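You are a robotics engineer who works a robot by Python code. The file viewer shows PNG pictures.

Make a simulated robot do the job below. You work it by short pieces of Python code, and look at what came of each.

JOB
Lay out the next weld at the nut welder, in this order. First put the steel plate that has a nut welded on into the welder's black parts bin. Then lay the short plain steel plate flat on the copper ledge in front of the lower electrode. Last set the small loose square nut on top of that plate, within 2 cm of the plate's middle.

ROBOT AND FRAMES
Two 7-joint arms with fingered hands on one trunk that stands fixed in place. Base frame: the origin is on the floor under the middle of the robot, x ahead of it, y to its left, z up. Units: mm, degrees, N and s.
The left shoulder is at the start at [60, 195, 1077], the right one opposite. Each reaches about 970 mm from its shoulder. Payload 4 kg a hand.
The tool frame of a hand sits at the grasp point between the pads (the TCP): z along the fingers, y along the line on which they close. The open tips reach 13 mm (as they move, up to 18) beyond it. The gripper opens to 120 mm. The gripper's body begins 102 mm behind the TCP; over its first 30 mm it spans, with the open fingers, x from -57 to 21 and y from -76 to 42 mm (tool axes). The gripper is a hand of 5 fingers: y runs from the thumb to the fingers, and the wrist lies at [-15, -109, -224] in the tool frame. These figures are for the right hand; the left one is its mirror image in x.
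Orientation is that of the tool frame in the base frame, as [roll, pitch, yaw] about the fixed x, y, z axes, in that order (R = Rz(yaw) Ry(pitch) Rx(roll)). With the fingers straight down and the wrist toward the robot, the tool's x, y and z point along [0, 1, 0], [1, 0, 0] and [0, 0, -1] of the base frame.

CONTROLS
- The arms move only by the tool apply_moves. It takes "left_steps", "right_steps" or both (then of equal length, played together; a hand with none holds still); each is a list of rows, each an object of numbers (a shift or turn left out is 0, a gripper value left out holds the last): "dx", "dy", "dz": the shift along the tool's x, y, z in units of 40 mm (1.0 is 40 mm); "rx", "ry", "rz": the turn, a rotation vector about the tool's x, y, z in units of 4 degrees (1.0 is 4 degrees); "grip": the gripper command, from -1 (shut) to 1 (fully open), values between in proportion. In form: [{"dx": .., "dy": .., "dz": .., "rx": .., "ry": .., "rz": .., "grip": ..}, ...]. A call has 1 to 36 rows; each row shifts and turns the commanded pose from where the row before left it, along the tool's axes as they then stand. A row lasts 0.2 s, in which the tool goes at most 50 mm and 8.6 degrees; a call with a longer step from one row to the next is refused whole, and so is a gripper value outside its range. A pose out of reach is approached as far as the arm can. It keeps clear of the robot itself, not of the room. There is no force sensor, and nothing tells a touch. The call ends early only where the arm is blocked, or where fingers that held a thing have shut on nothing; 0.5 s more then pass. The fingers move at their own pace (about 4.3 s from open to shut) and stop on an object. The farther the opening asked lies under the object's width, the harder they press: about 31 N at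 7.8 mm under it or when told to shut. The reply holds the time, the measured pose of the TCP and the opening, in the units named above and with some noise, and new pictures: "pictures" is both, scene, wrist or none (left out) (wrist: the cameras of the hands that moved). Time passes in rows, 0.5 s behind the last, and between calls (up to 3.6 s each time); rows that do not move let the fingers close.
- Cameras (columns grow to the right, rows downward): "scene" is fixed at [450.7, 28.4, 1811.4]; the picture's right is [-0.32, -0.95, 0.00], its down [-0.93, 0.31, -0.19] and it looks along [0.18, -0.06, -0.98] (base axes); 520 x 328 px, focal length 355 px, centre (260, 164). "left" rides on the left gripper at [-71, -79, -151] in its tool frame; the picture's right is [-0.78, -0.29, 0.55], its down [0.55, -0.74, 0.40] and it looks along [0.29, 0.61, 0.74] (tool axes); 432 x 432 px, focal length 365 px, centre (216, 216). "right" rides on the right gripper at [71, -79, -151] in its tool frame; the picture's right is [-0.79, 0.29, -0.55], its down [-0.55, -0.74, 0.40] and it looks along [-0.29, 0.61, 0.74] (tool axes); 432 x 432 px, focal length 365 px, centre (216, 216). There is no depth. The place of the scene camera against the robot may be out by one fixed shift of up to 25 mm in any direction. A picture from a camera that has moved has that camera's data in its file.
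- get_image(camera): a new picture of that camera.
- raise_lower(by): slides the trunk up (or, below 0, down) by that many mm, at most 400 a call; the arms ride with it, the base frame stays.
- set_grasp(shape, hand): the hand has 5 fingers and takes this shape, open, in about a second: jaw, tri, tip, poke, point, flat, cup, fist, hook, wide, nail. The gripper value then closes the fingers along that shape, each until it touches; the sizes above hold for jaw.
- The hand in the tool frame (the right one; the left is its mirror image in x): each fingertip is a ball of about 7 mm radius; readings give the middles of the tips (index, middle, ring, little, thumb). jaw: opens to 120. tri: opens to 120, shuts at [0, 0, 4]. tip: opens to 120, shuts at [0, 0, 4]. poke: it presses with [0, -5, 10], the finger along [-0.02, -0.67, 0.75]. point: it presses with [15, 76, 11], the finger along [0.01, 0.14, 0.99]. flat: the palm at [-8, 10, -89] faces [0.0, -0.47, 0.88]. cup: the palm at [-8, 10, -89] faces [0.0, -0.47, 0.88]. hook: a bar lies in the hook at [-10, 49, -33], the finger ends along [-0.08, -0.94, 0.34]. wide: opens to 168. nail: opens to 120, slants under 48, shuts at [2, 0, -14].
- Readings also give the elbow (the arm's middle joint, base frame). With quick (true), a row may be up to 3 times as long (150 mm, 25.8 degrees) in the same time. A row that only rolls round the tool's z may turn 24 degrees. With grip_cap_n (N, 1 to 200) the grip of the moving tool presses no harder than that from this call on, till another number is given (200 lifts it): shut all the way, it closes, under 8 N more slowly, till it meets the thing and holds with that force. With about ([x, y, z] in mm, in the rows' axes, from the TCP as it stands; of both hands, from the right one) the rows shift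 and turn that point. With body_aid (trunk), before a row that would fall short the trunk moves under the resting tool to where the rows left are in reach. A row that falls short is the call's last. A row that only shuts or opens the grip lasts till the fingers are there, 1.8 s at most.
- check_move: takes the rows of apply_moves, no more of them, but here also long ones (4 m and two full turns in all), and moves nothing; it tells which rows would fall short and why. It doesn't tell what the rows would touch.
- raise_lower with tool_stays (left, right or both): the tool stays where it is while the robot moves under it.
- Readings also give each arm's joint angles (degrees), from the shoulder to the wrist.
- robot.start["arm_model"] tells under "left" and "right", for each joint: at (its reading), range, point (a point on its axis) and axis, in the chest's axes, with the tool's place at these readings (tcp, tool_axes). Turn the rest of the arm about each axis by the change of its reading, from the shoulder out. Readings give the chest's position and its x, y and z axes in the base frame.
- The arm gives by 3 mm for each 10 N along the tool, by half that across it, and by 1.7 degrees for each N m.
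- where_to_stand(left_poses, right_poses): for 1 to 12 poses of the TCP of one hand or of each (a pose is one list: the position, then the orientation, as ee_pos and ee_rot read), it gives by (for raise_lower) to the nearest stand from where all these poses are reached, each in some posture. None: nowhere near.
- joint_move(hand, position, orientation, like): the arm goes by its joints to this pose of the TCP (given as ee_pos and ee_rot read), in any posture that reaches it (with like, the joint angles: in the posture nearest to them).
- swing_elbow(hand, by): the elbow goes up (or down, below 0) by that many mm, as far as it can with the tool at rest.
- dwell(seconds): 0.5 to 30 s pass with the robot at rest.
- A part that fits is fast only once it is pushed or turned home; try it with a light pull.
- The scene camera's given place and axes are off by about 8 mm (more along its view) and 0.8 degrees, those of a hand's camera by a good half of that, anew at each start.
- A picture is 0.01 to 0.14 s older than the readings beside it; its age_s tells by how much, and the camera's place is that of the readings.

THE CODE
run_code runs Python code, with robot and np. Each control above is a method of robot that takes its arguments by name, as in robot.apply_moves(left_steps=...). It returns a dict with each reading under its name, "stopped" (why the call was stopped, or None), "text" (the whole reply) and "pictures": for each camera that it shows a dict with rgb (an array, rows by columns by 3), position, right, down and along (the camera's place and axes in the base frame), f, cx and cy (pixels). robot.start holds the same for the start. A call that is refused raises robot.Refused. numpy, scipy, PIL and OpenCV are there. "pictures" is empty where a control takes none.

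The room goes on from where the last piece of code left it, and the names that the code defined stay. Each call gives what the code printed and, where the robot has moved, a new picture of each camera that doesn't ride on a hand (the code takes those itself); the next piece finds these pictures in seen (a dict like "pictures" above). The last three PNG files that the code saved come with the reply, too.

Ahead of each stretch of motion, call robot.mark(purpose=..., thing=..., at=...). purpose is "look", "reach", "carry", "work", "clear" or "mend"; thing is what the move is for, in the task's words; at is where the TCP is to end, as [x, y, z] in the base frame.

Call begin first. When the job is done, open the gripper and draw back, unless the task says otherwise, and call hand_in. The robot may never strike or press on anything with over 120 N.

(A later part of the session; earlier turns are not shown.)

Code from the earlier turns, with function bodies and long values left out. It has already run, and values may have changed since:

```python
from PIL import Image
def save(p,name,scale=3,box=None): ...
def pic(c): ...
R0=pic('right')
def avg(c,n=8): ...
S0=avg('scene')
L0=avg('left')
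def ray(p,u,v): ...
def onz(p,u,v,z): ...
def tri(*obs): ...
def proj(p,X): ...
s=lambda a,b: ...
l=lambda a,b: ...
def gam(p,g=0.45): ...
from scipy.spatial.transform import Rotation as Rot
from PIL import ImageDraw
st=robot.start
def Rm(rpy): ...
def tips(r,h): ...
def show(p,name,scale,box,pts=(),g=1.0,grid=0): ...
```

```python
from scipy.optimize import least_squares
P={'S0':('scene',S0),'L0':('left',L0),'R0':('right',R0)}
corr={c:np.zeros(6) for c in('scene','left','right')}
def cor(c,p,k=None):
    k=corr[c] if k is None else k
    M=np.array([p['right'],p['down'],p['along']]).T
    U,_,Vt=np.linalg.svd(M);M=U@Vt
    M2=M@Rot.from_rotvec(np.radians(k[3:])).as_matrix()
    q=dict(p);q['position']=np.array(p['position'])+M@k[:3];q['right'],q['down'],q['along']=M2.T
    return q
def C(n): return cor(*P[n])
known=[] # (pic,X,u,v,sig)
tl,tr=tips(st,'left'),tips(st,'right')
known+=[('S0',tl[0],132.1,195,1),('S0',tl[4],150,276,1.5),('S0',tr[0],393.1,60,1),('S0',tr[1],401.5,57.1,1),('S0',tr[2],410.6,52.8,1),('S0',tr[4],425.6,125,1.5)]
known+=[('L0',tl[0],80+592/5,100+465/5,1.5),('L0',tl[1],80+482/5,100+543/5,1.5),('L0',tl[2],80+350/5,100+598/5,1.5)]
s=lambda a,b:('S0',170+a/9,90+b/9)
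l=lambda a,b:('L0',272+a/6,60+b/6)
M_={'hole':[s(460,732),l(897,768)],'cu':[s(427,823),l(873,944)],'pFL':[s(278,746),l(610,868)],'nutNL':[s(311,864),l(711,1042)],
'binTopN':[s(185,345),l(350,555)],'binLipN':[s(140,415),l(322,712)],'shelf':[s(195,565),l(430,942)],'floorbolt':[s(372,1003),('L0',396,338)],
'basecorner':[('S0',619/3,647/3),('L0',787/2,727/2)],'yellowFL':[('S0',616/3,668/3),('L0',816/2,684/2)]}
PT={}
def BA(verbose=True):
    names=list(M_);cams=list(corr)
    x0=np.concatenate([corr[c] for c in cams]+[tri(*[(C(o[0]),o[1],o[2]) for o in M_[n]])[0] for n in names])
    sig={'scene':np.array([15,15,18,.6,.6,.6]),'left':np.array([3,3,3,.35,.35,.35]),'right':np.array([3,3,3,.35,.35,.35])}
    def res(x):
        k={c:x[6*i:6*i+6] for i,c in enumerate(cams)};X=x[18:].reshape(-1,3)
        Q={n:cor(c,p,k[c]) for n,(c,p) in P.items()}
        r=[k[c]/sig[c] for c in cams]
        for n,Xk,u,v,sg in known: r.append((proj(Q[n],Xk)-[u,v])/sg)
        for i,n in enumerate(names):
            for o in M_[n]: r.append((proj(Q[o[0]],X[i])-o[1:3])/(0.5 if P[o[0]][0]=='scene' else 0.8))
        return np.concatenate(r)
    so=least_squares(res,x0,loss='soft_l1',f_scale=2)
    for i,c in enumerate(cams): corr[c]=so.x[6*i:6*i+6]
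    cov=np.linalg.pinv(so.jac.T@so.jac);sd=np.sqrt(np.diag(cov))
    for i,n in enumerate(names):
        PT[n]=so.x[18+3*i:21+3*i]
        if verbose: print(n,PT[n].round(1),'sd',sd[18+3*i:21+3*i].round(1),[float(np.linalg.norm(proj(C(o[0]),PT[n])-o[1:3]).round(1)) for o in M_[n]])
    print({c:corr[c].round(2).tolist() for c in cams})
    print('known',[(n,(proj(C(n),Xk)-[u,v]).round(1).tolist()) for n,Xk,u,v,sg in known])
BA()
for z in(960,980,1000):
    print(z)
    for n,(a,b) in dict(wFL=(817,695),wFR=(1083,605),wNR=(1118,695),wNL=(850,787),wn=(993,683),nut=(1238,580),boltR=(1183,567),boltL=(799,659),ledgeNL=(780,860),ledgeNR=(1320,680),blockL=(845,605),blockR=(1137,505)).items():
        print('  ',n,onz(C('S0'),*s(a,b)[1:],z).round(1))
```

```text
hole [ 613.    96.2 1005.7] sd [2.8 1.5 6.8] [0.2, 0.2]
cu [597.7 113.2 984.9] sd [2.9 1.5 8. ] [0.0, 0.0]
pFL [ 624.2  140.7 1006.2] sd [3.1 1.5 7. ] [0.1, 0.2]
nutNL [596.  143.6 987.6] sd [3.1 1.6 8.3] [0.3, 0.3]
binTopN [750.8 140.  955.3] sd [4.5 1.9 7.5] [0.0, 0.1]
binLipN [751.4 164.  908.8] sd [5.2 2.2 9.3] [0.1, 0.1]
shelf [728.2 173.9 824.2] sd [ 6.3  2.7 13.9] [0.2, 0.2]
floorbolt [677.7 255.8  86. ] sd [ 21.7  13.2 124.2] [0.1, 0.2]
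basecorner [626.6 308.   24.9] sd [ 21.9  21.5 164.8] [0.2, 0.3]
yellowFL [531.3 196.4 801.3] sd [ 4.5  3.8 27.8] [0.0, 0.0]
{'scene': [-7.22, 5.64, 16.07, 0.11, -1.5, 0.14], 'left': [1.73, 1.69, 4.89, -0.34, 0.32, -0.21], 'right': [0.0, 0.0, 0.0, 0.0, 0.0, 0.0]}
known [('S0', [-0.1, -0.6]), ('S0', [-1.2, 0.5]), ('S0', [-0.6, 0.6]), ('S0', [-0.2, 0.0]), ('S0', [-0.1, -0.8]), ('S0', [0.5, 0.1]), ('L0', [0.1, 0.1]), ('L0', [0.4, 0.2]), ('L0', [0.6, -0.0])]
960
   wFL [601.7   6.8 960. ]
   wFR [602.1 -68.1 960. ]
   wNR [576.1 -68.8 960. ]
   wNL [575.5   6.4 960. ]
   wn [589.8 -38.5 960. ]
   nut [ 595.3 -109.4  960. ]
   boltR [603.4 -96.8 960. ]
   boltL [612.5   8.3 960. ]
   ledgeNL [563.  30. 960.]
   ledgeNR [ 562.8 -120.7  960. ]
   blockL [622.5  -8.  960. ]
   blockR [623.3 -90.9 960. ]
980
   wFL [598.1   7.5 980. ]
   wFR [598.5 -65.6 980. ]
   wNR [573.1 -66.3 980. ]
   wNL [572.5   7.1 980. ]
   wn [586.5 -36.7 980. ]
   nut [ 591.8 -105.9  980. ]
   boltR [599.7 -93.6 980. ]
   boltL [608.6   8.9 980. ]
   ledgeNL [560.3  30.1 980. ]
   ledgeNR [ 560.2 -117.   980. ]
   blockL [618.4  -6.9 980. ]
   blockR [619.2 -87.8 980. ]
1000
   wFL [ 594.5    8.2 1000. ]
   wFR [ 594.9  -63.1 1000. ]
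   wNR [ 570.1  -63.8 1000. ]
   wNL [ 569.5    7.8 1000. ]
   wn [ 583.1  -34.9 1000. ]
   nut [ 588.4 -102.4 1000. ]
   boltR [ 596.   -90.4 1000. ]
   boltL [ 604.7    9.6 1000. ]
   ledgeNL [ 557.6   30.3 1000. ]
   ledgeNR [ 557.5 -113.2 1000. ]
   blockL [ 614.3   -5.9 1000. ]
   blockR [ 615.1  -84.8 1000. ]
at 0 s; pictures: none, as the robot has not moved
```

```python
S=C('S0')
pts={'headNL':(722/3,322/3),'headNR':(1106/3,203/3),'lampTopC':(373/3,290/3),'lampTopL':(304/3,290/3),'lampTopR':(443/3,290/3),'lampBotR':(543/3,310/3),'goose':(635/3,30/3),'upElTip':(170+982/9,90+265/9),'pinTip':(170+975/9,90+315/9),'lowElTop':(170+970/9,90+365/9),'estop':(887/3,629/3),'btnL':(681/3,700/3),'btnR':(1090/3,561/3),'labelBL':(762/3,291/3),'labelBR':(1103/3,177/3),'labelTL':(746/3,147/3),'labelTR':(1203/3,2/3)}
for n,(u,v) in pts.items():
    print(n,[onz(S,u,v,z).round(0).tolist() for z in (900,1050,1150,1250,1350,1450)])
for n,(a,b) in dict(FL=(278,746),FR=(570,648),NL=(307,835),NR=(597,738)).items(): print(n,onz(S,170+a/9,90+b/9,1006).round(1))
for z in(900,1000,1050): print(z,[onz(C('L0'),a/8,312+b/8,z).round(0) for a,b in((335,435),(340,558),(205,660),(750,718))],[onz(S,a/6,130+b/6,z).round(0) for a,b in((100,693),(5,365),(12,412),(5,442),(18,505))])
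```

```text
headNL [[783.0, 4.0, 900.0], [727.0, 10.0, 1050.0], [690.0, 13.0, 1150.0], [653.0, 17.0, 1250.0], [616.0, 20.0, 1350.0], [579.0, 24.0, 1450.0]]
headNR [[778.0, -356.0, 900.0], [723.0, -290.0, 1050.0], [686.0, -246.0, 1150.0], [650.0, -203.0, 1250.0], [613.0, -159.0, 1350.0], [577.0, -115.0, 1450.0]]
lampTopC [[914.0, 292.0, 900.0], [836.0, 249.0, 1050.0], [784.0, 220.0, 1150.0], [733.0, 192.0, 1250.0], [681.0, 163.0, 1350.0], [629.0, 135.0, 1450.0]]
lampTopL [[934.0, 351.0, 900.0], [853.0, 298.0, 1050.0], [799.0, 263.0, 1150.0], [745.0, 228.0, 1250.0], [691.0, 193.0, 1350.0], [637.0, 157.0, 1450.0]]
lampTopR [[893.0, 232.0, 900.0], [819.0, 199.0, 1050.0], [769.0, 177.0, 1150.0], [720.0, 155.0, 1250.0], [670.0, 133.0, 1350.0], [621.0, 112.0, 1450.0]]
lampBotR [[846.0, 152.0, 900.0], [779.0, 132.0, 1050.0], [735.0, 119.0, 1150.0], [691.0, 107.0, 1250.0], [647.0, 94.0, 1350.0], [603.0, 81.0, 1450.0]]
goose [[1083.0, -7.0, 900.0], [977.0, 1.0, 1050.0], [907.0, 5.0, 1150.0], [836.0, 10.0, 1250.0], [765.0, 15.0, 1350.0], [694.0, 20.0, 1450.0]]
upElTip [[718.0, -81.0, 900.0], [673.0, -62.0, 1050.0], [643.0, -49.0, 1150.0], [614.0, -35.0, 1250.0], [584.0, -22.0, 1350.0], [554.0, -9.0, 1450.0]]
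pinTip [[705.0, -74.0, 900.0], [662.0, -56.0, 1050.0], [634.0, -44.0, 1150.0], [605.0, -31.0, 1250.0], [577.0, -19.0, 1350.0], [548.0, -7.0, 1450.0]]
lowElTop [[691.0, -68.0, 900.0], [650.0, -51.0, 1050.0], [624.0, -39.0, 1150.0], [597.0, -27.0, 1250.0], [570.0, -16.0, 1350.0], [543.0, -4.0, 1450.0]]
estop [[482.0, -44.0, 900.0], [477.0, -30.0, 1050.0], [473.0, -21.0, 1150.0], [470.0, -13.0, 1250.0], [466.0, -4.0, 1350.0], [463.0, 5.0, 1450.0]]
btnL [[481.0, 137.0, 900.0], [476.0, 120.0, 1050.0], [473.0, 109.0, 1150.0], [469.0, 97.0, 1250.0], [466.0, 86.0, 1350.0], [462.0, 75.0, 1450.0]]
btnR [[482.0, -224.0, 900.0], [477.0, -180.0, 1050.0], [473.0, -151.0, 1150.0], [470.0, -122.0, 1250.0], [466.0, -93.0, 1350.0], [463.0, -64.0, 1450.0]]
labelBL [[799.0, -38.0, 900.0], [741.0, -26.0, 1050.0], [702.0, -18.0, 1150.0], [663.0, -9.0, 1250.0], [624.0, -1.0, 1350.0], [585.0, 7.0, 1450.0]]
labelBR [[802.0, -363.0, 900.0], [743.0, -296.0, 1050.0], [704.0, -251.0, 1150.0], [664.0, -207.0, 1250.0], [625.0, -162.0, 1350.0], [586.0, -118.0, 1450.0]]
labelTL [[936.0, -68.0, 900.0], [854.0, -51.0, 1050.0], [800.0, -39.0, 1150.0], [746.0, -27.0, 1250.0], [692.0, -16.0, 1350.0], [637.0, -4.0, 1450.0]]
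labelTR [[935.0, -515.0, 900.0], [854.0, -422.0, 1050.0], [799.0, -361.0, 1150.0], [745.0, -299.0, 1250.0], [691.0, -238.0, 1350.0], [637.0, -176.0, 1450.0]]
FL [ 624.5  141.  1006. ]
FR [ 624.8   63.7 1006. ]
NL [ 600.5  140.5 1006. ]
NR [ 600.7   64.2 1006. ]
900 [array([755., 810., 900.]), array([724., 809., 900.]), array([720., 859., 900.]), array([637., 677., 900.])] [array([619., 647., 900.]), array([769., 660., 900.]), array([748., 661., 900.]), array([736., 666., 900.]), array([708., 666., 900.])]
1000 [array([ 687.,  673., 1000.]), array([ 662.,  672., 1000.]), array([ 659.,  712., 1000.]), array([ 594.,  568., 1000.])] [array([ 601.,  579., 1000.]), array([ 733.,  590., 1000.]), array([ 715.,  591., 1000.]), array([ 704.,  596., 1000.]), array([ 679.,  595., 1000.])]
1050 [array([ 652.,  605., 1050.]), array([ 631.,  604., 1050.]), array([ 629.,  638., 1050.]), array([ 572.,  514., 1050.])] [array([ 591.,  544., 1050.]), array([ 715.,  555., 1050.]), array([ 698.,  556., 1050.]), array([ 688.,  560., 1050.]), array([ 665.,  560., 1050.])]
at 0 s; pictures: none, as the robot has not moved
```

```python
robot.mark(purpose='reach',thing='steel plate with a nut welded on',at=[585,-29,1000])
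r=robot.set_grasp(shape='nail',hand='left');print(r['text'])
cur=r
def snap(name,c,n=4):
    P[name]=(c,avg(c,n));return C(name)
L1=snap('L1','left')
show(L1,'l.png',2,(0,0,432,432),tips(r,'left'),0.8)
print(robot.where_to_stand(left_poses=[[585,-29,980,180,0,90],[613,103,1000,180,0,90],[800,120,950,180,0,90]])['text'])
for z in range(1150,1500,50):
    X=onz(S,157,103,z);print(X.round(),proj(C('L0'),X).round())
```

```text
time_s: 0.9
left_ee_pos: [512.7, 237.0, 1223.8]
left_ee_rot: [-179.9, 0.0, 90.1]
left_opening: 119.8
left_shape: nail
left_fingertips: [[-0.3, 66.3, 5.1], [7.7, -6.8, -53.4], [24.0, -11.0, -59.3], [38.0, -11.9, -66.0], [-0.2, -66.7, 0.2]]
left_joint angles: [-8.2, -8.4, 11.4, 107.6, -32.9, 53.6, 26.7]
left_elbow: [41.5, 309.1, 1410.1]
right_ee_pos: [607.1, -284.2, 1188.8]
right_ee_rot: [-179.9, 0.0, 89.9]
right_opening: 119.8
right_shape: jaw
right_fingertips: [[6.5, 66.0, 5.5], [-10.9, 67.0, 5.0], [-28.0, 69.1, 0.1], [-43.7, 69.4, -17.8], [-0.1, -68.0, 1.5]]
right_joint angles: [-12.1, 5.9, -2.7, 94.4, -29.5, 47.6, 16.6]
right_elbow: [132.2, -302.0, 1406.3]
trunk travel left (down, up): [-499.0, 91.0]
chest position: [2.2, 1.4, 1075.6]
chest axes: [[1.0, 0.0, -0.0013], [0.0, 1.0, 0.0001], [0.0013, -0.0001, 1.0]]
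by: 0.0
[ 751.  163. 1150.] [247.  61.]
[ 728.  153. 1200.] [237.  24.]
[ 704.  144. 1250.] [223. -30.]
[ 681.  134. 1300.] [ 201. -115.]
[ 658.  124. 1350.] [ 162. -266.]
[ 634.  114. 1400.] [  73. -612.]
[ 611.  104. 1450.] [ -342. -2222.]
at 1 s; pictures: scene, l.png
```

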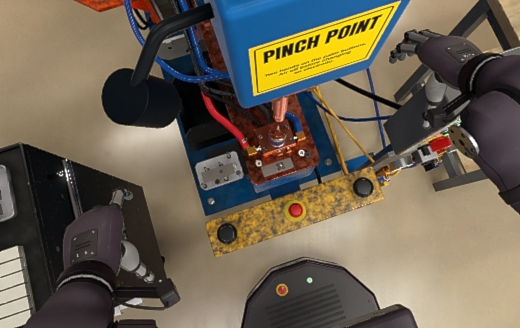

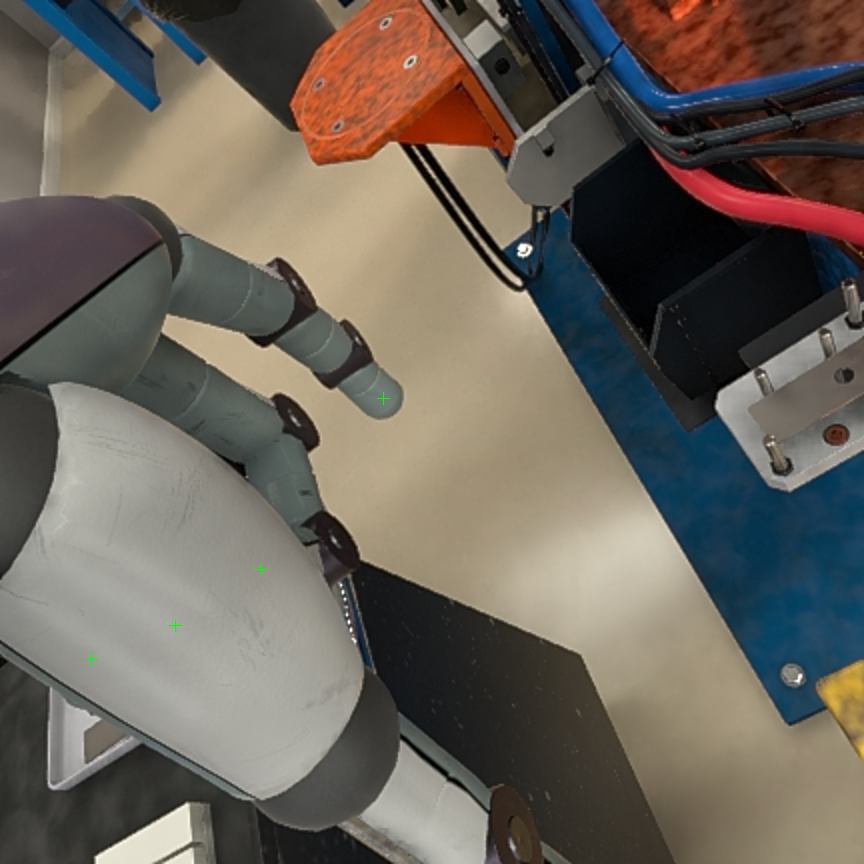

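```python
from scipy.spatial.transform import Slerp
def pose(h,r=None):
    r=r or cur; return np.array(r[h+'_ee_pos'],float),Rm(r[h+'_ee_rot'])
CMD={'left':(np.array([512.6,236.8,1223.7]),Rm([180,0,90.05])),'right':(np.array([607,-284.4,1188.7]),Rm([180,0,89.95]))}
G={'left':120,'right':120}
R0_=Rm([180,0,90])
def ori(yaw=0,tilt=0,side=0):
    # yaw about base z; tilt>0: fingers point ahead; side>0: fingers point to the left
    return Rot.from_euler('z',yaw,degrees=True).as_matrix()@Rot.from_euler('x',side,degrees=True).as_matrix()@Rot.from_euler('y',-tilt,degrees=True).as_matrix()@R0_
def rows(h,wps,step=30,rstep=6):
    p,R=CMD[h];g=G[h];out=[]
    for w in wps:
        p1=np.array(w[0],float);R1=R if w[1] is None else w[1];g1=g if len(w)<3 or w[2] is None else w[2]
        stp=w[3] if len(w)>3 else step
        rv=Rot.from_matrix(R.T@R1).as_rotvec()
        n=max(1,int(np.ceil(max(np.linalg.norm(p1-p)/stp,np.degrees(np.linalg.norm(rv))/rstep)-1e-6)))
        dp=(p1-p)/n
        for i in range(n):
            d=R.T@dp/40;t=np.degrees(rv)/n/4
            out.append(dict(dx=d[0],dy=d[1],dz=d[2],rx=t[0],ry=t[1],rz=t[2],grip=g1/60-1))
            R=R@Rot.from_rotvec(rv/n).as_matrix()
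        p,R,g=p1,R1,g1
    return [{k:float(v) for k,v in o.items()} for o in out],(p,R),g
def rep(h):
    print('t',cur['time_s'],'stopped',cur['stopped']);print(h,cur[h+'_ee_pos'],cur[h+'_ee_rot'],'open',cur[h+'_opening'],'cmd',CMD[h][0].round(1))
    print(' tips',cur[h+'_fingertips'][0],cur[h+'_fingertips'][4],'base',tips(cur,h)[[0,4]].round(1).tolist());print(' elbow',cur[h+'_elbow'],cur[h+'_joint angles'],'chest',cur['chest position'])
def go(h,wps,step=30,rstep=6,**kw):
    global cur
    rs,c,g=rows(h,wps,step,rstep)
    cur=robot.apply_moves(**{h+'_steps':rs},**kw);CMD[h]=c;G[h]=g
    if cur['stopped']: print(cur['text']);CMD[h]=pose(h)
    rep(h)
def chk(h,wps,step=45):
    print(robot.check_move(**{h+'_steps':rows(h,wps,step,8)[0]})['text'])
def fake(h,p,R):
    n='L0' if h=='left' else 'R0';q=dict(C(n));p0,Rr=pose(h,st);T=R@Rr.T
    q['position']=np.array(p)+T@(q['position']-p0)
    for k in('right','down','along'):q[k]=T@q[k]
    return q
for p in([512,237,1224],[515,190,1210],[520,140,1185],[530,50,1130],[550,-29,1080]):
    q=fake('left',p,R0_);print(p,[proj(q,X).round().tolist() for X in([700,630,945],[790,630,945],[790,760,945],[613,103,1005],[585,-29,980],[592,-105,980],[800,110,900])])
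```

```text
[512, 237, 1224] [[89.0, 350.0], [85.0, 303.0], [38.0, 335.0], [415.0, 192.0], [578.0, 142.0], [667.0, 83.0], [343.0, 139.0]]
[515, 190, 1210] [[63.0, 363.0], [61.0, 315.0], [16.0, 347.0], [370.0, 214.0], [528.0, 168.0], [614.0, 110.0], [314.0, 154.0]]
[520, 140, 1185] [[30.0, 378.0], [30.0, 328.0], [-14.0, 359.0], [320.0, 236.0], [476.0, 191.0], [561.0, 133.0], [281.0, 167.0]]
[530, 50, 1130] [[-39.0, 406.0], [-32.0, 351.0], [-74.0, 383.0], [220.0, 275.0], [375.0, 232.0], [460.0, 172.0], [216.0, 189.0]]
[550, -29, 1080] [[-106.0, 440.0], [-93.0, 380.0], [-133.0, 411.0], [121.0, 326.0], [278.0, 285.0], [365.0, 222.0], [155.0, 216.0]]
at 1 s; pictures: none, as the robot has not moved
```

```python
go('left',[([514,207,1212],R0_,40,4)])
L2=snap('L2','left');r2=cur
show(L2,'l.png',2.5,(0,0,432,432),tips(cur,'left'),0.8)
```

```text
t 4.2 stopped None
left [512.1, 206.1, 1213.7] [-179.9, 0.0, 90.1] open 41.0 cmd [ 514.  207. 1212.]
 tips [0.0, 27.6, -13.4] [-0.1, -28.1, -14.8] base [[539.7, 206.1, 1227.1], [484.0, 206.0, 1228.5]]
 elbow [51.9, 309.7, 1412.3] [-9.0, -7.5, 13.8, 110.5, -35.7, 52.3, 32.5] chest [2.3, 1.4, 1075.6]
at 4 s; pictures: scene, l.png
```

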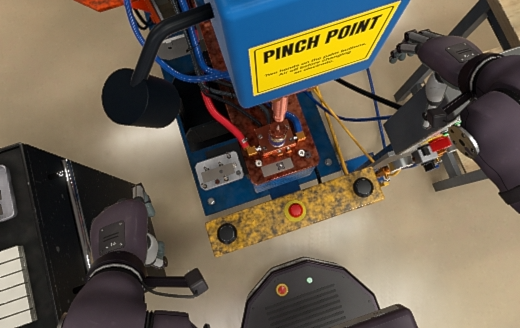

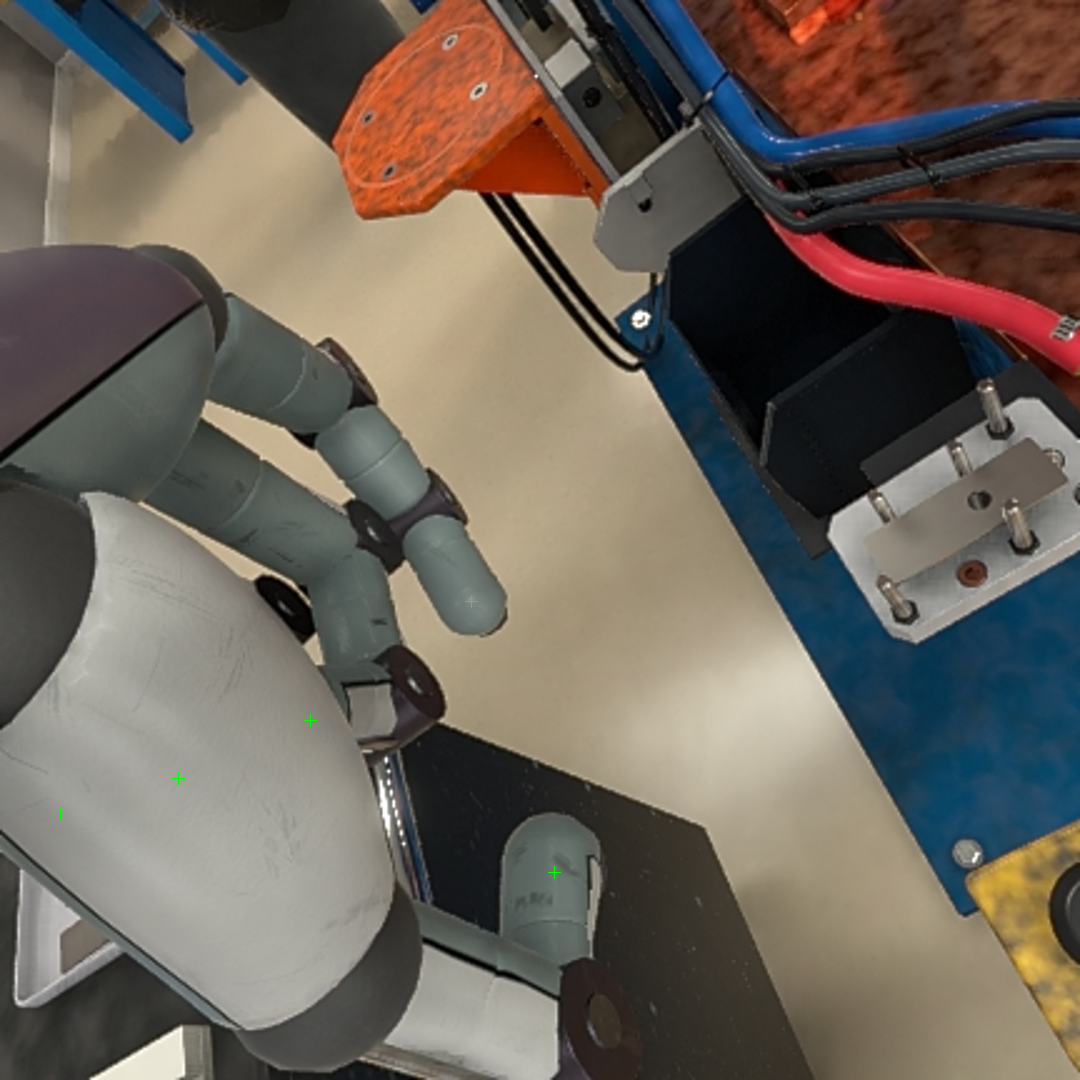

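```python
go('left',[([528,75,1130],R0_,38)],step=35)
L3=snap('L3','left');r3=cur;S3=snap('S3','scene')
show(L3,'l.png',2.5,(0,0,432,432),tips(cur,'left'),0.8)
show(S3,'s.png',5,(100,60,340,290),tips(cur,'left'),0.8)
```

```text
t 5.7 stopped None
left [527.1, 73.5, 1135.5] [-179.9, -0.1, 90.1] open 39.3 cmd [ 528.   75. 1130.]
 tips [-0.3, 25.8, -13.1] [-0.2, -27.2, -14.1] base [[552.9, 73.2, 1148.6], [499.9, 73.2, 1149.6]]
 elbow [115.1, 290.9, 1412.9] [-13.6, 3.8, 21.4, 119.7, -53.7, 46.8, 62.7] chest [2.5, 1.1, 1075.6]
at 6 s; pictures: scene, l.png, s.png
```

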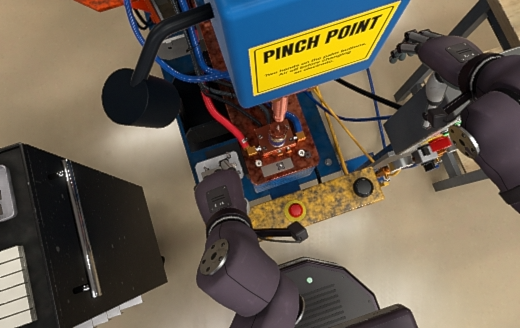

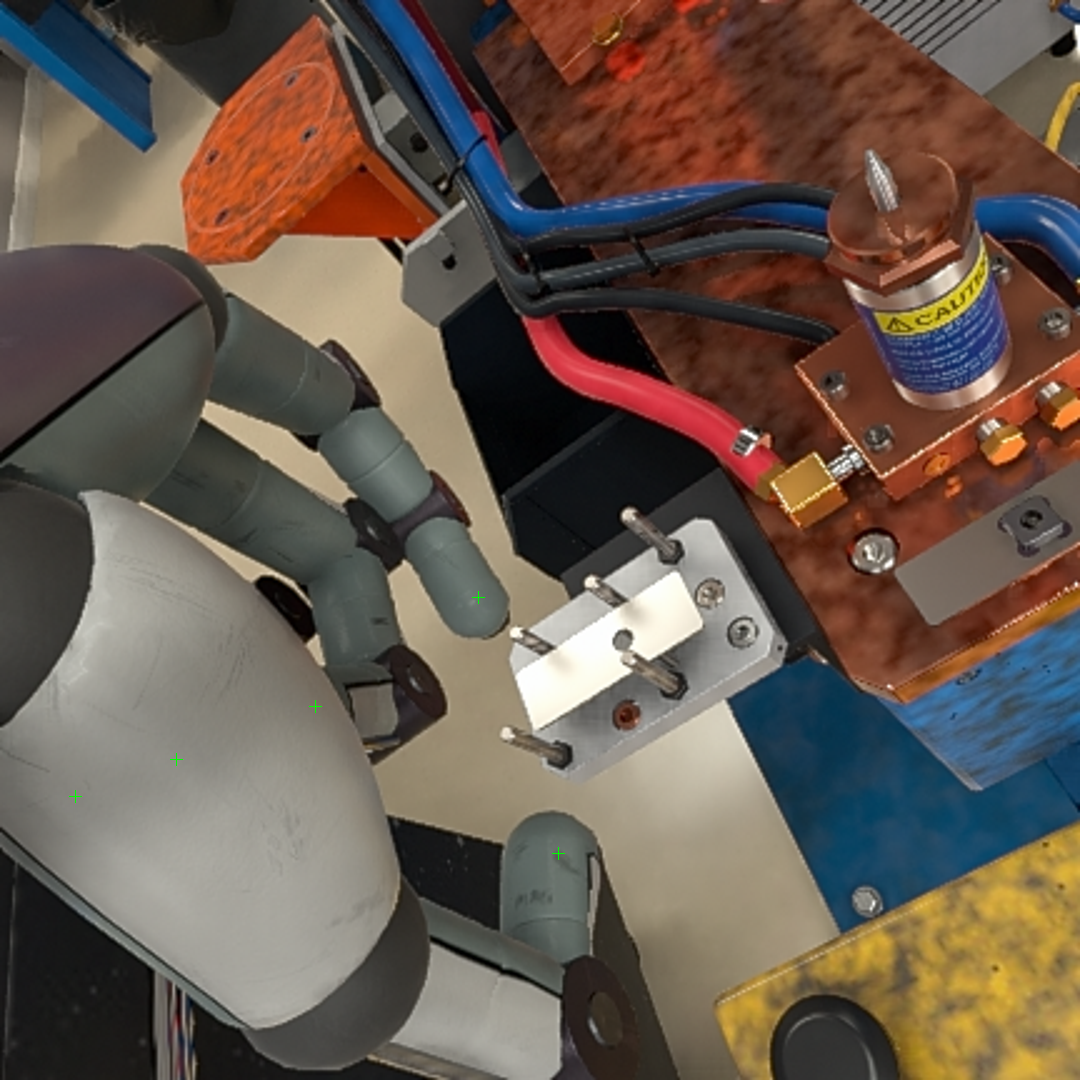

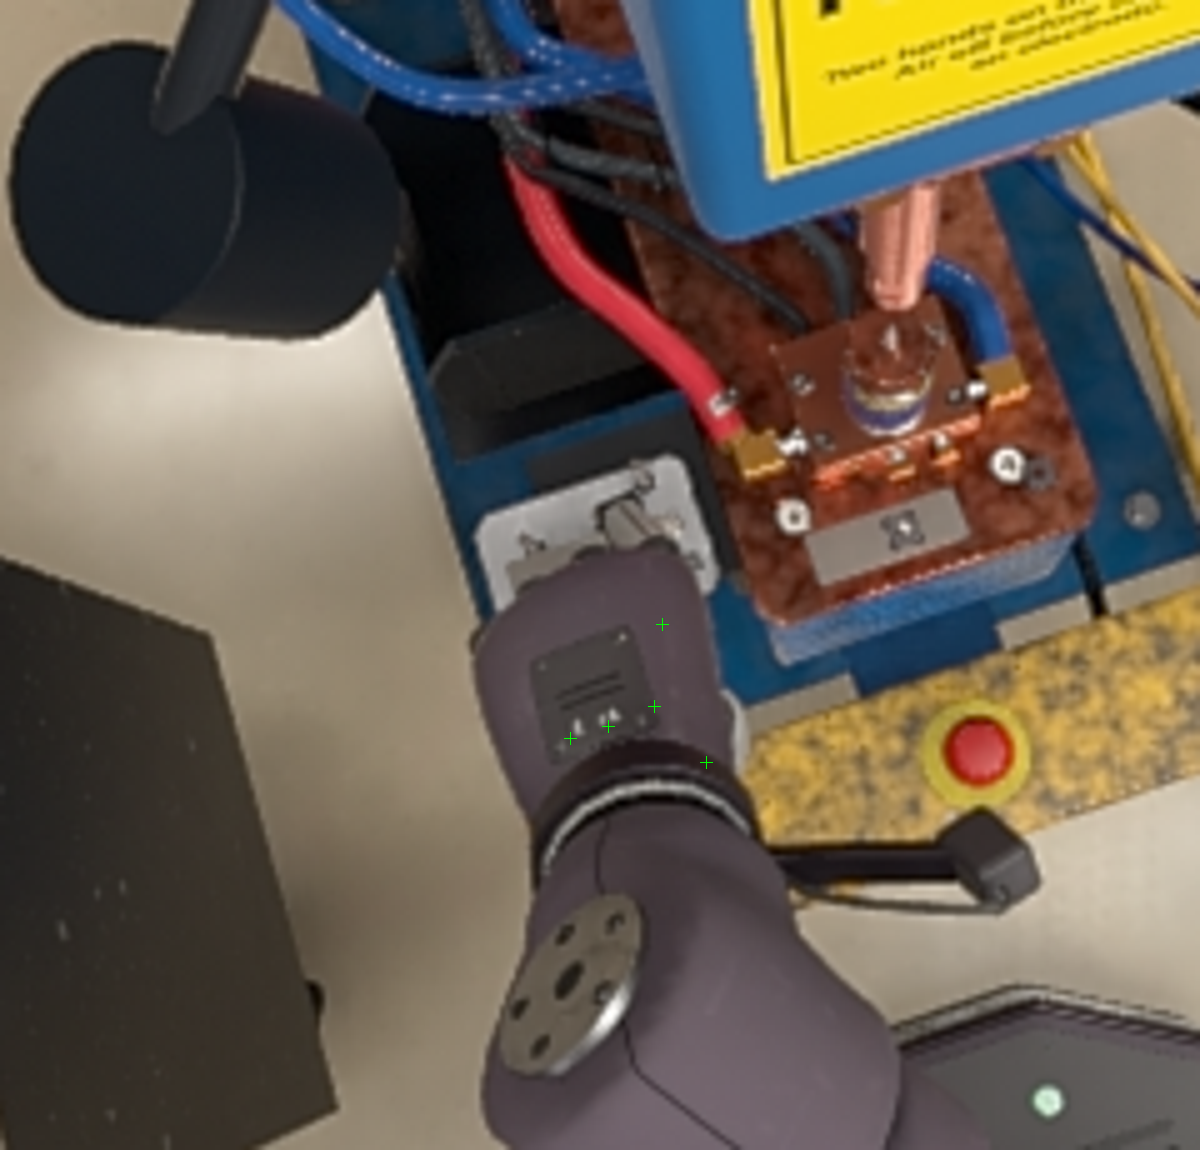

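```python
def tcp_from(p,h='left'):
    p0,Rr=pose(h,st);q=L0 if h=='left' else R0
    M0=np.array([q['right'],q['down'],q['along']]).T;M=np.array([p['right'],p['down'],p['along']]).T
    T=M@np.linalg.inv(M0);return (p['position']+T@(p0-q['position'])).round(1)
print(tcp_from(P['L2'][1]),tcp_from(P['L3'][1]),[tcp_from(pic('left')) for i in range(3)])
print(robot.get_image(camera='left').keys())
show(L3,'a.png',7,(192,190,332,320))
show(L3,'b.png',6,(282,50,432,290))
show(L2,'c.png',8,(312,140,432,265))
```

```text
[ 514.3  206.8 1211.9] [ 527.7   75.6 1133.6] [array([ 527.7,   75.6, 1133.6]), array([ 527.7,   75.6, 1133.6]), array([ 527.7,   75.6, 1133.6])]
dict_keys(['stopped', 'text', 'taken', 'pictures'])
at 6 s; pictures: a.png, b.png, c.png
```

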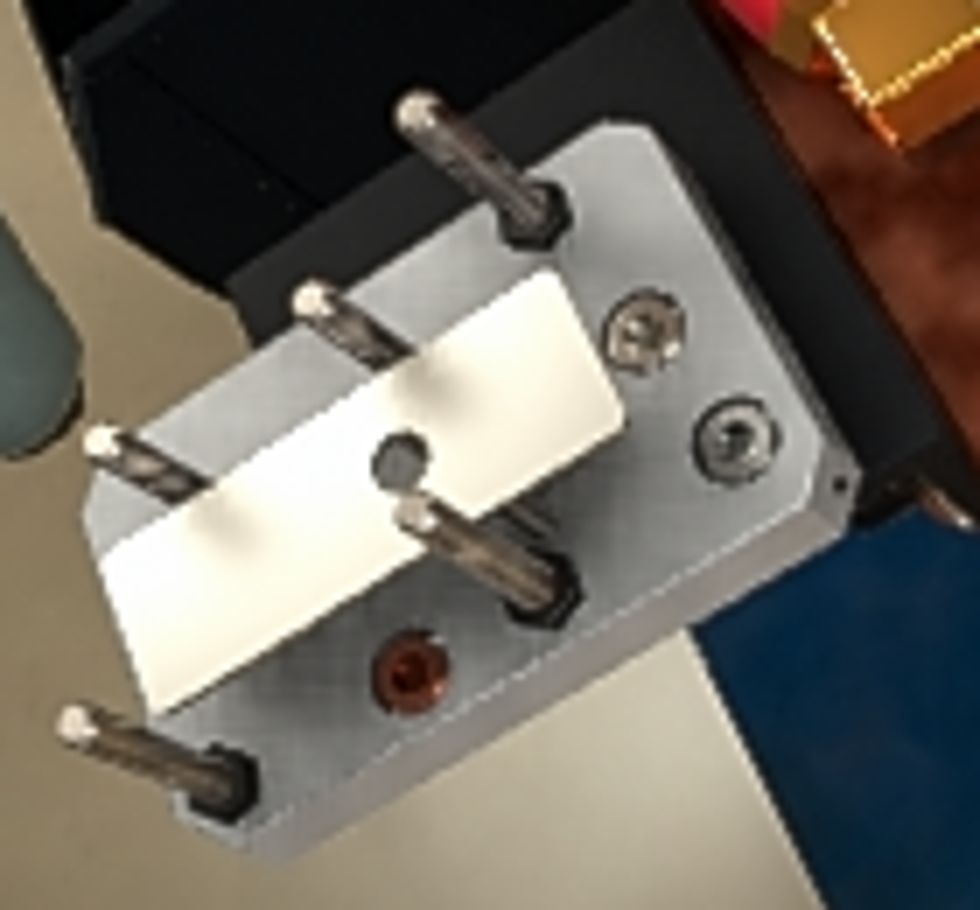

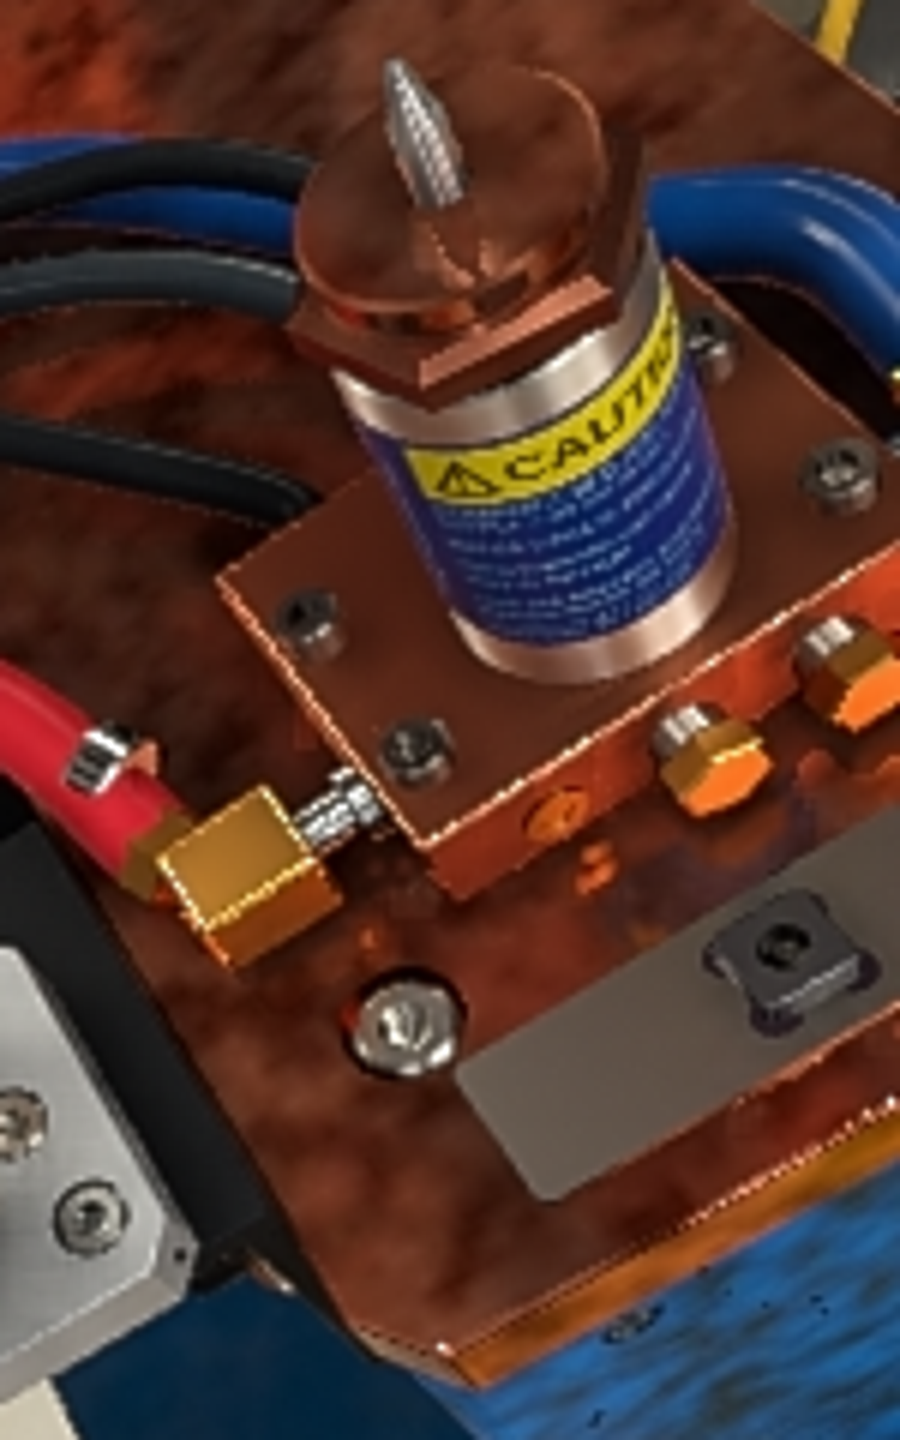

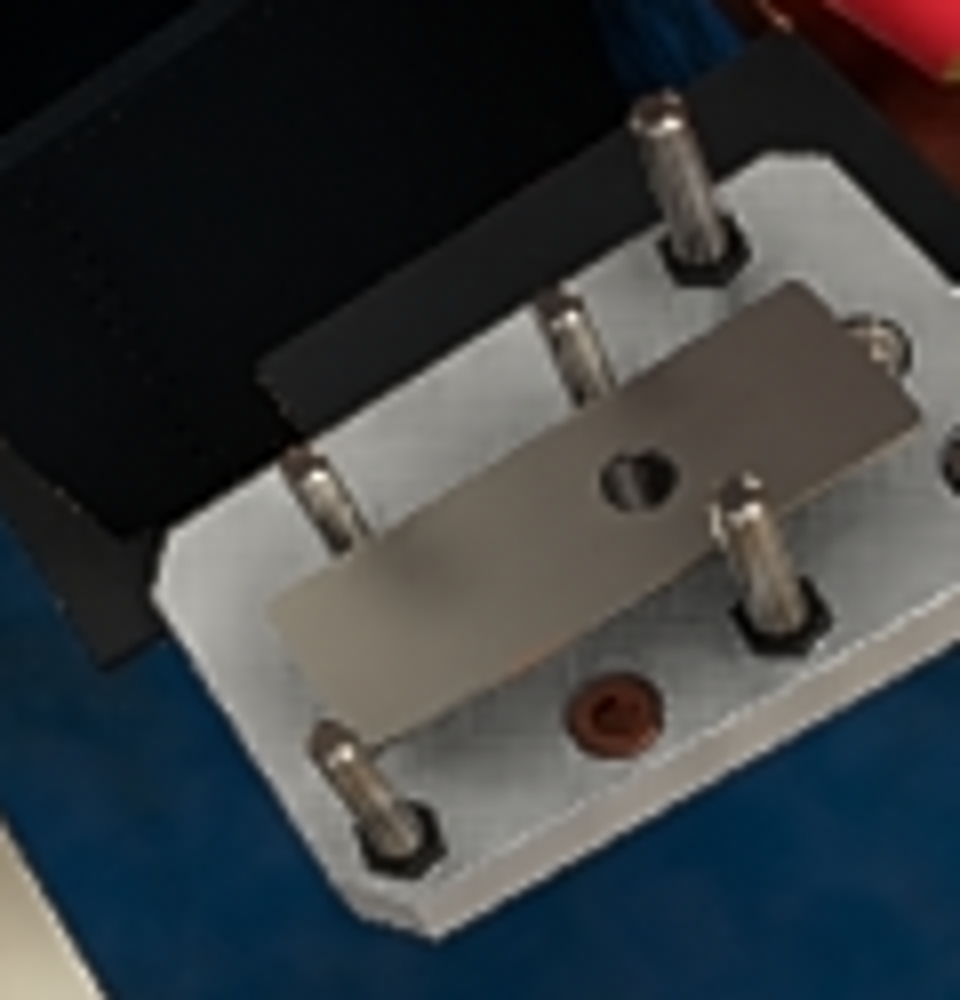

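```python
a=lambda x,y:('L3',192+x/7,190+y/7)
b=lambda x,y:('L3',282+x/6,50+y/6)
c=lambda x,y:('L2',312+x/8,140+y/8)
M_['hole']+=[a(400,461),c(639,481)]
M_['cu']+=[a(410,672),c(615,715)]
M_['pFL']+=[a(97,560),c(260,605)]
M_['nutNL']+=[a(221,783),c(402,838)]
M_['pFR']=[a(548,264),c(795,274),s(570,648)]
M_['pNR']=[a(629,420),c(925,418)]
M_['pNL']=[a(155,718),s(307,835)]
M_['pin1']=[a(101,442),c(303,463),l(645,762)]
M_['pin2']=[a(312,298),c(558,303),l(838,642)]
M_['pin3']=[a(416,110),c(658,113),l(910,495)]
M_['pin4']=[a(416,512),c(742,494)]
M_['pin5']=[a(75,723),c(333,740),l(673,962)]
M_['scr']=[a(736,440),s(616,745)]
M_['floorbolt']+=[('L2',967/2.5,853/2.5),('L3',866/2.5,900/2.5)]
M_['yellowFL']+=[('L2',964/2.5,878/2.5),('L3',713/2.5,1002/2.5)]
M_['orange1']=[('L0',409/2,62/2),('L2',478/2.5,91/2.5),('L3',308/2.5,133/2.5)]
M_['orange2']=[('L0',337/2,126/2),('L2',389/2.5,171/2.5),('L3',223/2.5,216/2.5)]
M_['boltL']=[b(405,1027),s(799,659)]
M_['wFL']=[b(452,1070),s(817,695)]
M_['wNL']=[b(545,1206),s(850,787)]
M_['wn']=[b(785,946),s(993,683)]
M_['blkFL']=[b(216,579),s(762,355)]
M_['blkNL']=[b(424,847),s(836,580)]
M_['scrNL']=[b(413,745),s(851,522)]
M_['scrFL']=[b(305,612),s(813,418)]
M_['scrNR']=[b(838,468),s(1090,440)]
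M_['pinTip']=[b(393,60),s(976,312)]
M_['binTopN']+=[a(66,65),('L2',768/2.5,404/2.5)]
M_['binLipN']+=[a(97,220),('L2',762/2.5,467/2.5)]
M_['binTopF']=[l(85,210),('L2',669/2.5,256/2.5),('L3',438/2.5,327/2.5)]
M_['binLipF']=[l(78,365),('L2',669/2.5,318/2.5),('L3',452/2.5,385/2.5)]
M_['clamp']=[b(105,758),s(672,452),('L2',1066/2.5,328/2.5)]
M_['tie']=[('L2',912/2.5,158/2.5),('L3',640/2.5,247/2.5),('L0',232+775/5,20+165/5)]
BA()
```

```text
hole [ 612.2   96.6 1006. ] sd [1.7 1.  2.2] [0.2, 0.4, 0.1, 0.2]
cu [596.7 113.7 985.5] sd [1.8 1.1 2.3] [0.1, 0.2, 0.1, 0.2]
pFL [ 623.4  141.1 1008. ] sd [1.8 1.1 2.1] [0.1, 0.9, 0.2, 0.7]
nutNL [595.3 143.7 988.8] sd [1.8 1.2 2.3] [0.4, 0.7, 0.2, 0.6]
binTopN [749.7 141.  955.3] sd [2.6 1.5 2.7] [0.2, 0.7, 0.7, 0.7]
binLipN [749.  164.3 912.4] sd [2.8 1.7 3.3] [0.3, 0.9, 0.7, 0.3]
shelf [727.9 174.5 822.5] sd [4.1 2.1 7.7] [0.1, 0.1]
floorbolt [684.1 261.4  38.5] sd [ 7.4  5.9 23.9] [0.3, 0.1, 0.3, 0.2]
basecorner [630.4 315.1 -21.4] sd [11.1 10.4 72.2] [0.2, 0.3]
yellowFL [530.6 197.8 799.5] sd [2.5 2.  4.3] [0.2, 0.3, 0.8, 0.7]
pFR [ 624.9   67.4 1006.2] sd [1.9 1.1 2.5] [0.4, 0.4, 1.4]
pNR [ 600.6   67.8 1005. ] sd [1.9 1.  2.7] [0.2, 0.2]
pNL [ 599.7  141.2 1006.1] sd [2.  1.6 3.3] [0.1, 0.1]
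pin1 [ 628.7  127.4 1023.1] sd [1.8 1.1 2.2] [0.0, 0.9, 0.9]
pin2 [ 629.    93.1 1022.8] sd [1.8 1.  2.2] [0.3, 0.7, 1.2]
pin3 [ 644.5   70.3 1022.5] sd [1.9 1.  2.3] [0.3, 0.3, 0.6]
pin4 [ 594.7   91.2 1024.5] sd [1.8 1.  2.5] [0.4, 0.4]
pin5 [ 595.   143.1 1023.9] sd [1.7 1.1 2.1] [0.2, 0.5, 0.7]
scr [600.9  61.2 985. ] sd [2.3 1.2 4.3] [0.1, 0.1]
orange1 [1231.   193.5  944.4] sd [10.1  3.   5.7] [0.3, 0.3, 0.1]
orange2 [1231.2  299.7  943.8] sd [10.4  3.8  6. ] [0.5, 0.2, 0.5]
boltL [611.2   9.1 964.3] sd [2.6 1.1 5. ] [0.1, 0.1]
wFL [600.1   7.2 966.4] sd [2.6 1.  5.2] [0.1, 0.1]
wNL [573.3   7.3 971. ] sd [2.5 1.  5.9] [0.0, 0.0]
wn [586.9 -37.4 974. ] sd [2.5 1.2 5.5] [0.2, 0.3]
blkFL [688.2  -6.7 983.4] sd [2.7 1.1 3.5] [0.1, 0.1]
blkNL [624.2  -7.3 983.9] sd [2.6 1.  4.4] [0.4, 0.5]
scrNL [636.3 -14.5 989.8] sd [2.5 1.  4. ] [0.1, 0.1]
scrFL [664.9 -13.7 993.3] sd [2.6 1.  3.6] [0.0, 0.0]
scrNR [637.4 -80.8 987.9] sd [2.5 1.3 3.9] [0.1, 0.2]
pinTip [ 651.8  -50.7 1087.2] sd [2.  0.9 2.3] [0.2, 0.3]
binTopF [890.2 140.3 957.5] sd [4.5 1.8 3.7] [0.2, 0.2, 0.3]
binLipF [889.7 163.3 915.2] sd [4.8 2.  4.4] [0.7, 0.3, 0.6]
clamp [671.   23.7 983.3] sd [2.2 1.1 2.7] [0.1, 0.1, 0.2]
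tie [803.8  15.9 986.1] sd [3.6 1.6 3.3] [0.4, 2.8, 1.6]
{'scene': [-7.87, 6.36, 15.2, 0.12, -1.47, 0.08], 'left': [1.56, 1.36, 5.34, -0.41, 0.37, 0.02], 'right': [-0.0, -0.0, -0.0, 0.0, 0.0, 0.0]}
known [('S0', [0.3, -1.1]), ('S0', [-0.9, -0.2]), ('S0', [-0.4, 0.6]), ('S0', [-0.1, 0.0]), ('S0', [0.0, -0.8]), ('S0', [0.5, -0.0]), ('L0', [-0.1, 0.3]), ('L0', [0.2, 0.5]), ('L0', [0.4, 0.3])]
at 6 s; pictures: none, as the robot has not moved
```

```python
p3=tcp_from(P['L3'][1]);L3=C('L3');S3=C('S3')
def totool(X,p=p3,R=R0_): return (R.T@(np.array(X)-p)).round(1)
def onplane(q,u,v,p0,n):
    o,d=ray(q,u,v);return o+d*((np.array(p0)-o)@n)/(d@n)
for n,(u,v),xs in (('MCP',(215,335),(-12,-8,-4)),('PIP',(330,400),(-8,-4,0)),('DIP',(425,507),(-4,-2,0)),('tip',(474,601),(0,)),('nail',(498,630),(0,)),('midPIP',(345,555),(8,12,16)),('midDIP',(385,712),(6,10,14)),('thumbtip',(551,862),(0,)),('thumbIP',(560,1040),(0,-5))):
    print(n,[totool(onplane(L3,u/2.5,v/2.5,p3+R0_[:,0]*x,R0_[:,0])).tolist() for x in xs])
for n,(u,v) in (('PIPouter',(612,498)),('midPIPouter',(585,546)),('MCPidx',(655,538)),('ring',(535,577)),('leftedge',(472,640)),('rightedge',(702,590)),('thumbbase',(745,730))):
    print(n,[totool(onz(S3,100+u/5,60+v/5,p3[2]+h)).tolist() for h in(50,70,100,130)])
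show(L3,'a.png',5,(60,100,270,432),[],0.7)
show(S3,'b.png',12,(185,145,265,225),[],0.6)
```

```text
MCP [[-12.0, 35.5, -85.8], [-8.0, 43.4, -81.6], [-4.0, 51.3, -77.4]]
PIP [[-8.0, 47.9, -56.3], [-4.0, 56.1, -50.5], [0.0, 64.3, -44.6]]
DIP [[-4.0, 41.4, -27.8], [-2.0, 45.1, -24.2], [-0.0, 48.7, -20.6]]
tip [[0.0, 27.2, -12.7]]
nail [[-0.0, 22.3, -6.7]]
midPIP [[8.0, 31.5, -40.0], [12.0, 37.2, -34.5], [16.0, 42.8, -29.1]]
midDIP [[6.0, -3.6, -41.5], [10.0, 0.3, -36.0], [14.0, 4.3, -30.4]]
thumbtip [[0.0, -27.7, -15.3]]
thumbIP [[0.0, -54.2, -28.1], [-5.0, -55.9, -36.6]]
PIPouter [[-0.5, 67.7, -50.0], [-1.7, 62.9, -70.0], [-3.6, 55.8, -100.0], [-5.5, 48.6, -130.0]]
midPIPouter [[13.6, 54.3, -50.0], [11.9, 49.9, -70.0], [9.4, 43.5, -100.0], [6.8, 37.0, -130.0]]
MCPidx [[-10.6, 49.1, -50.0], [-11.5, 45.0, -70.0], [-12.9, 38.7, -100.0], [-14.3, 32.5, -130.0]]
ring [[33.5, 49.3, -50.0], [31.2, 45.2, -70.0], [27.6, 38.9, -100.0], [24.1, 32.7, -130.0]]
leftedge [[60.8, 35.1, -50.0], [57.6, 31.4, -70.0], [52.7, 25.8, -100.0], [47.8, 20.3, -130.0]]
rightedge [[-20.6, 26.3, -50.0], [-21.2, 22.9, -70.0], [-22.1, 17.8, -100.0], [-23.0, 12.7, -130.0]]
thumbbase [[-19.8, -24.8, -50.0], [-20.5, -26.5, -70.0], [-21.4, -29.1, -100.0], [-22.3, -31.7, -130.0]]
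at 6 s; pictures: a.png, b.png
```

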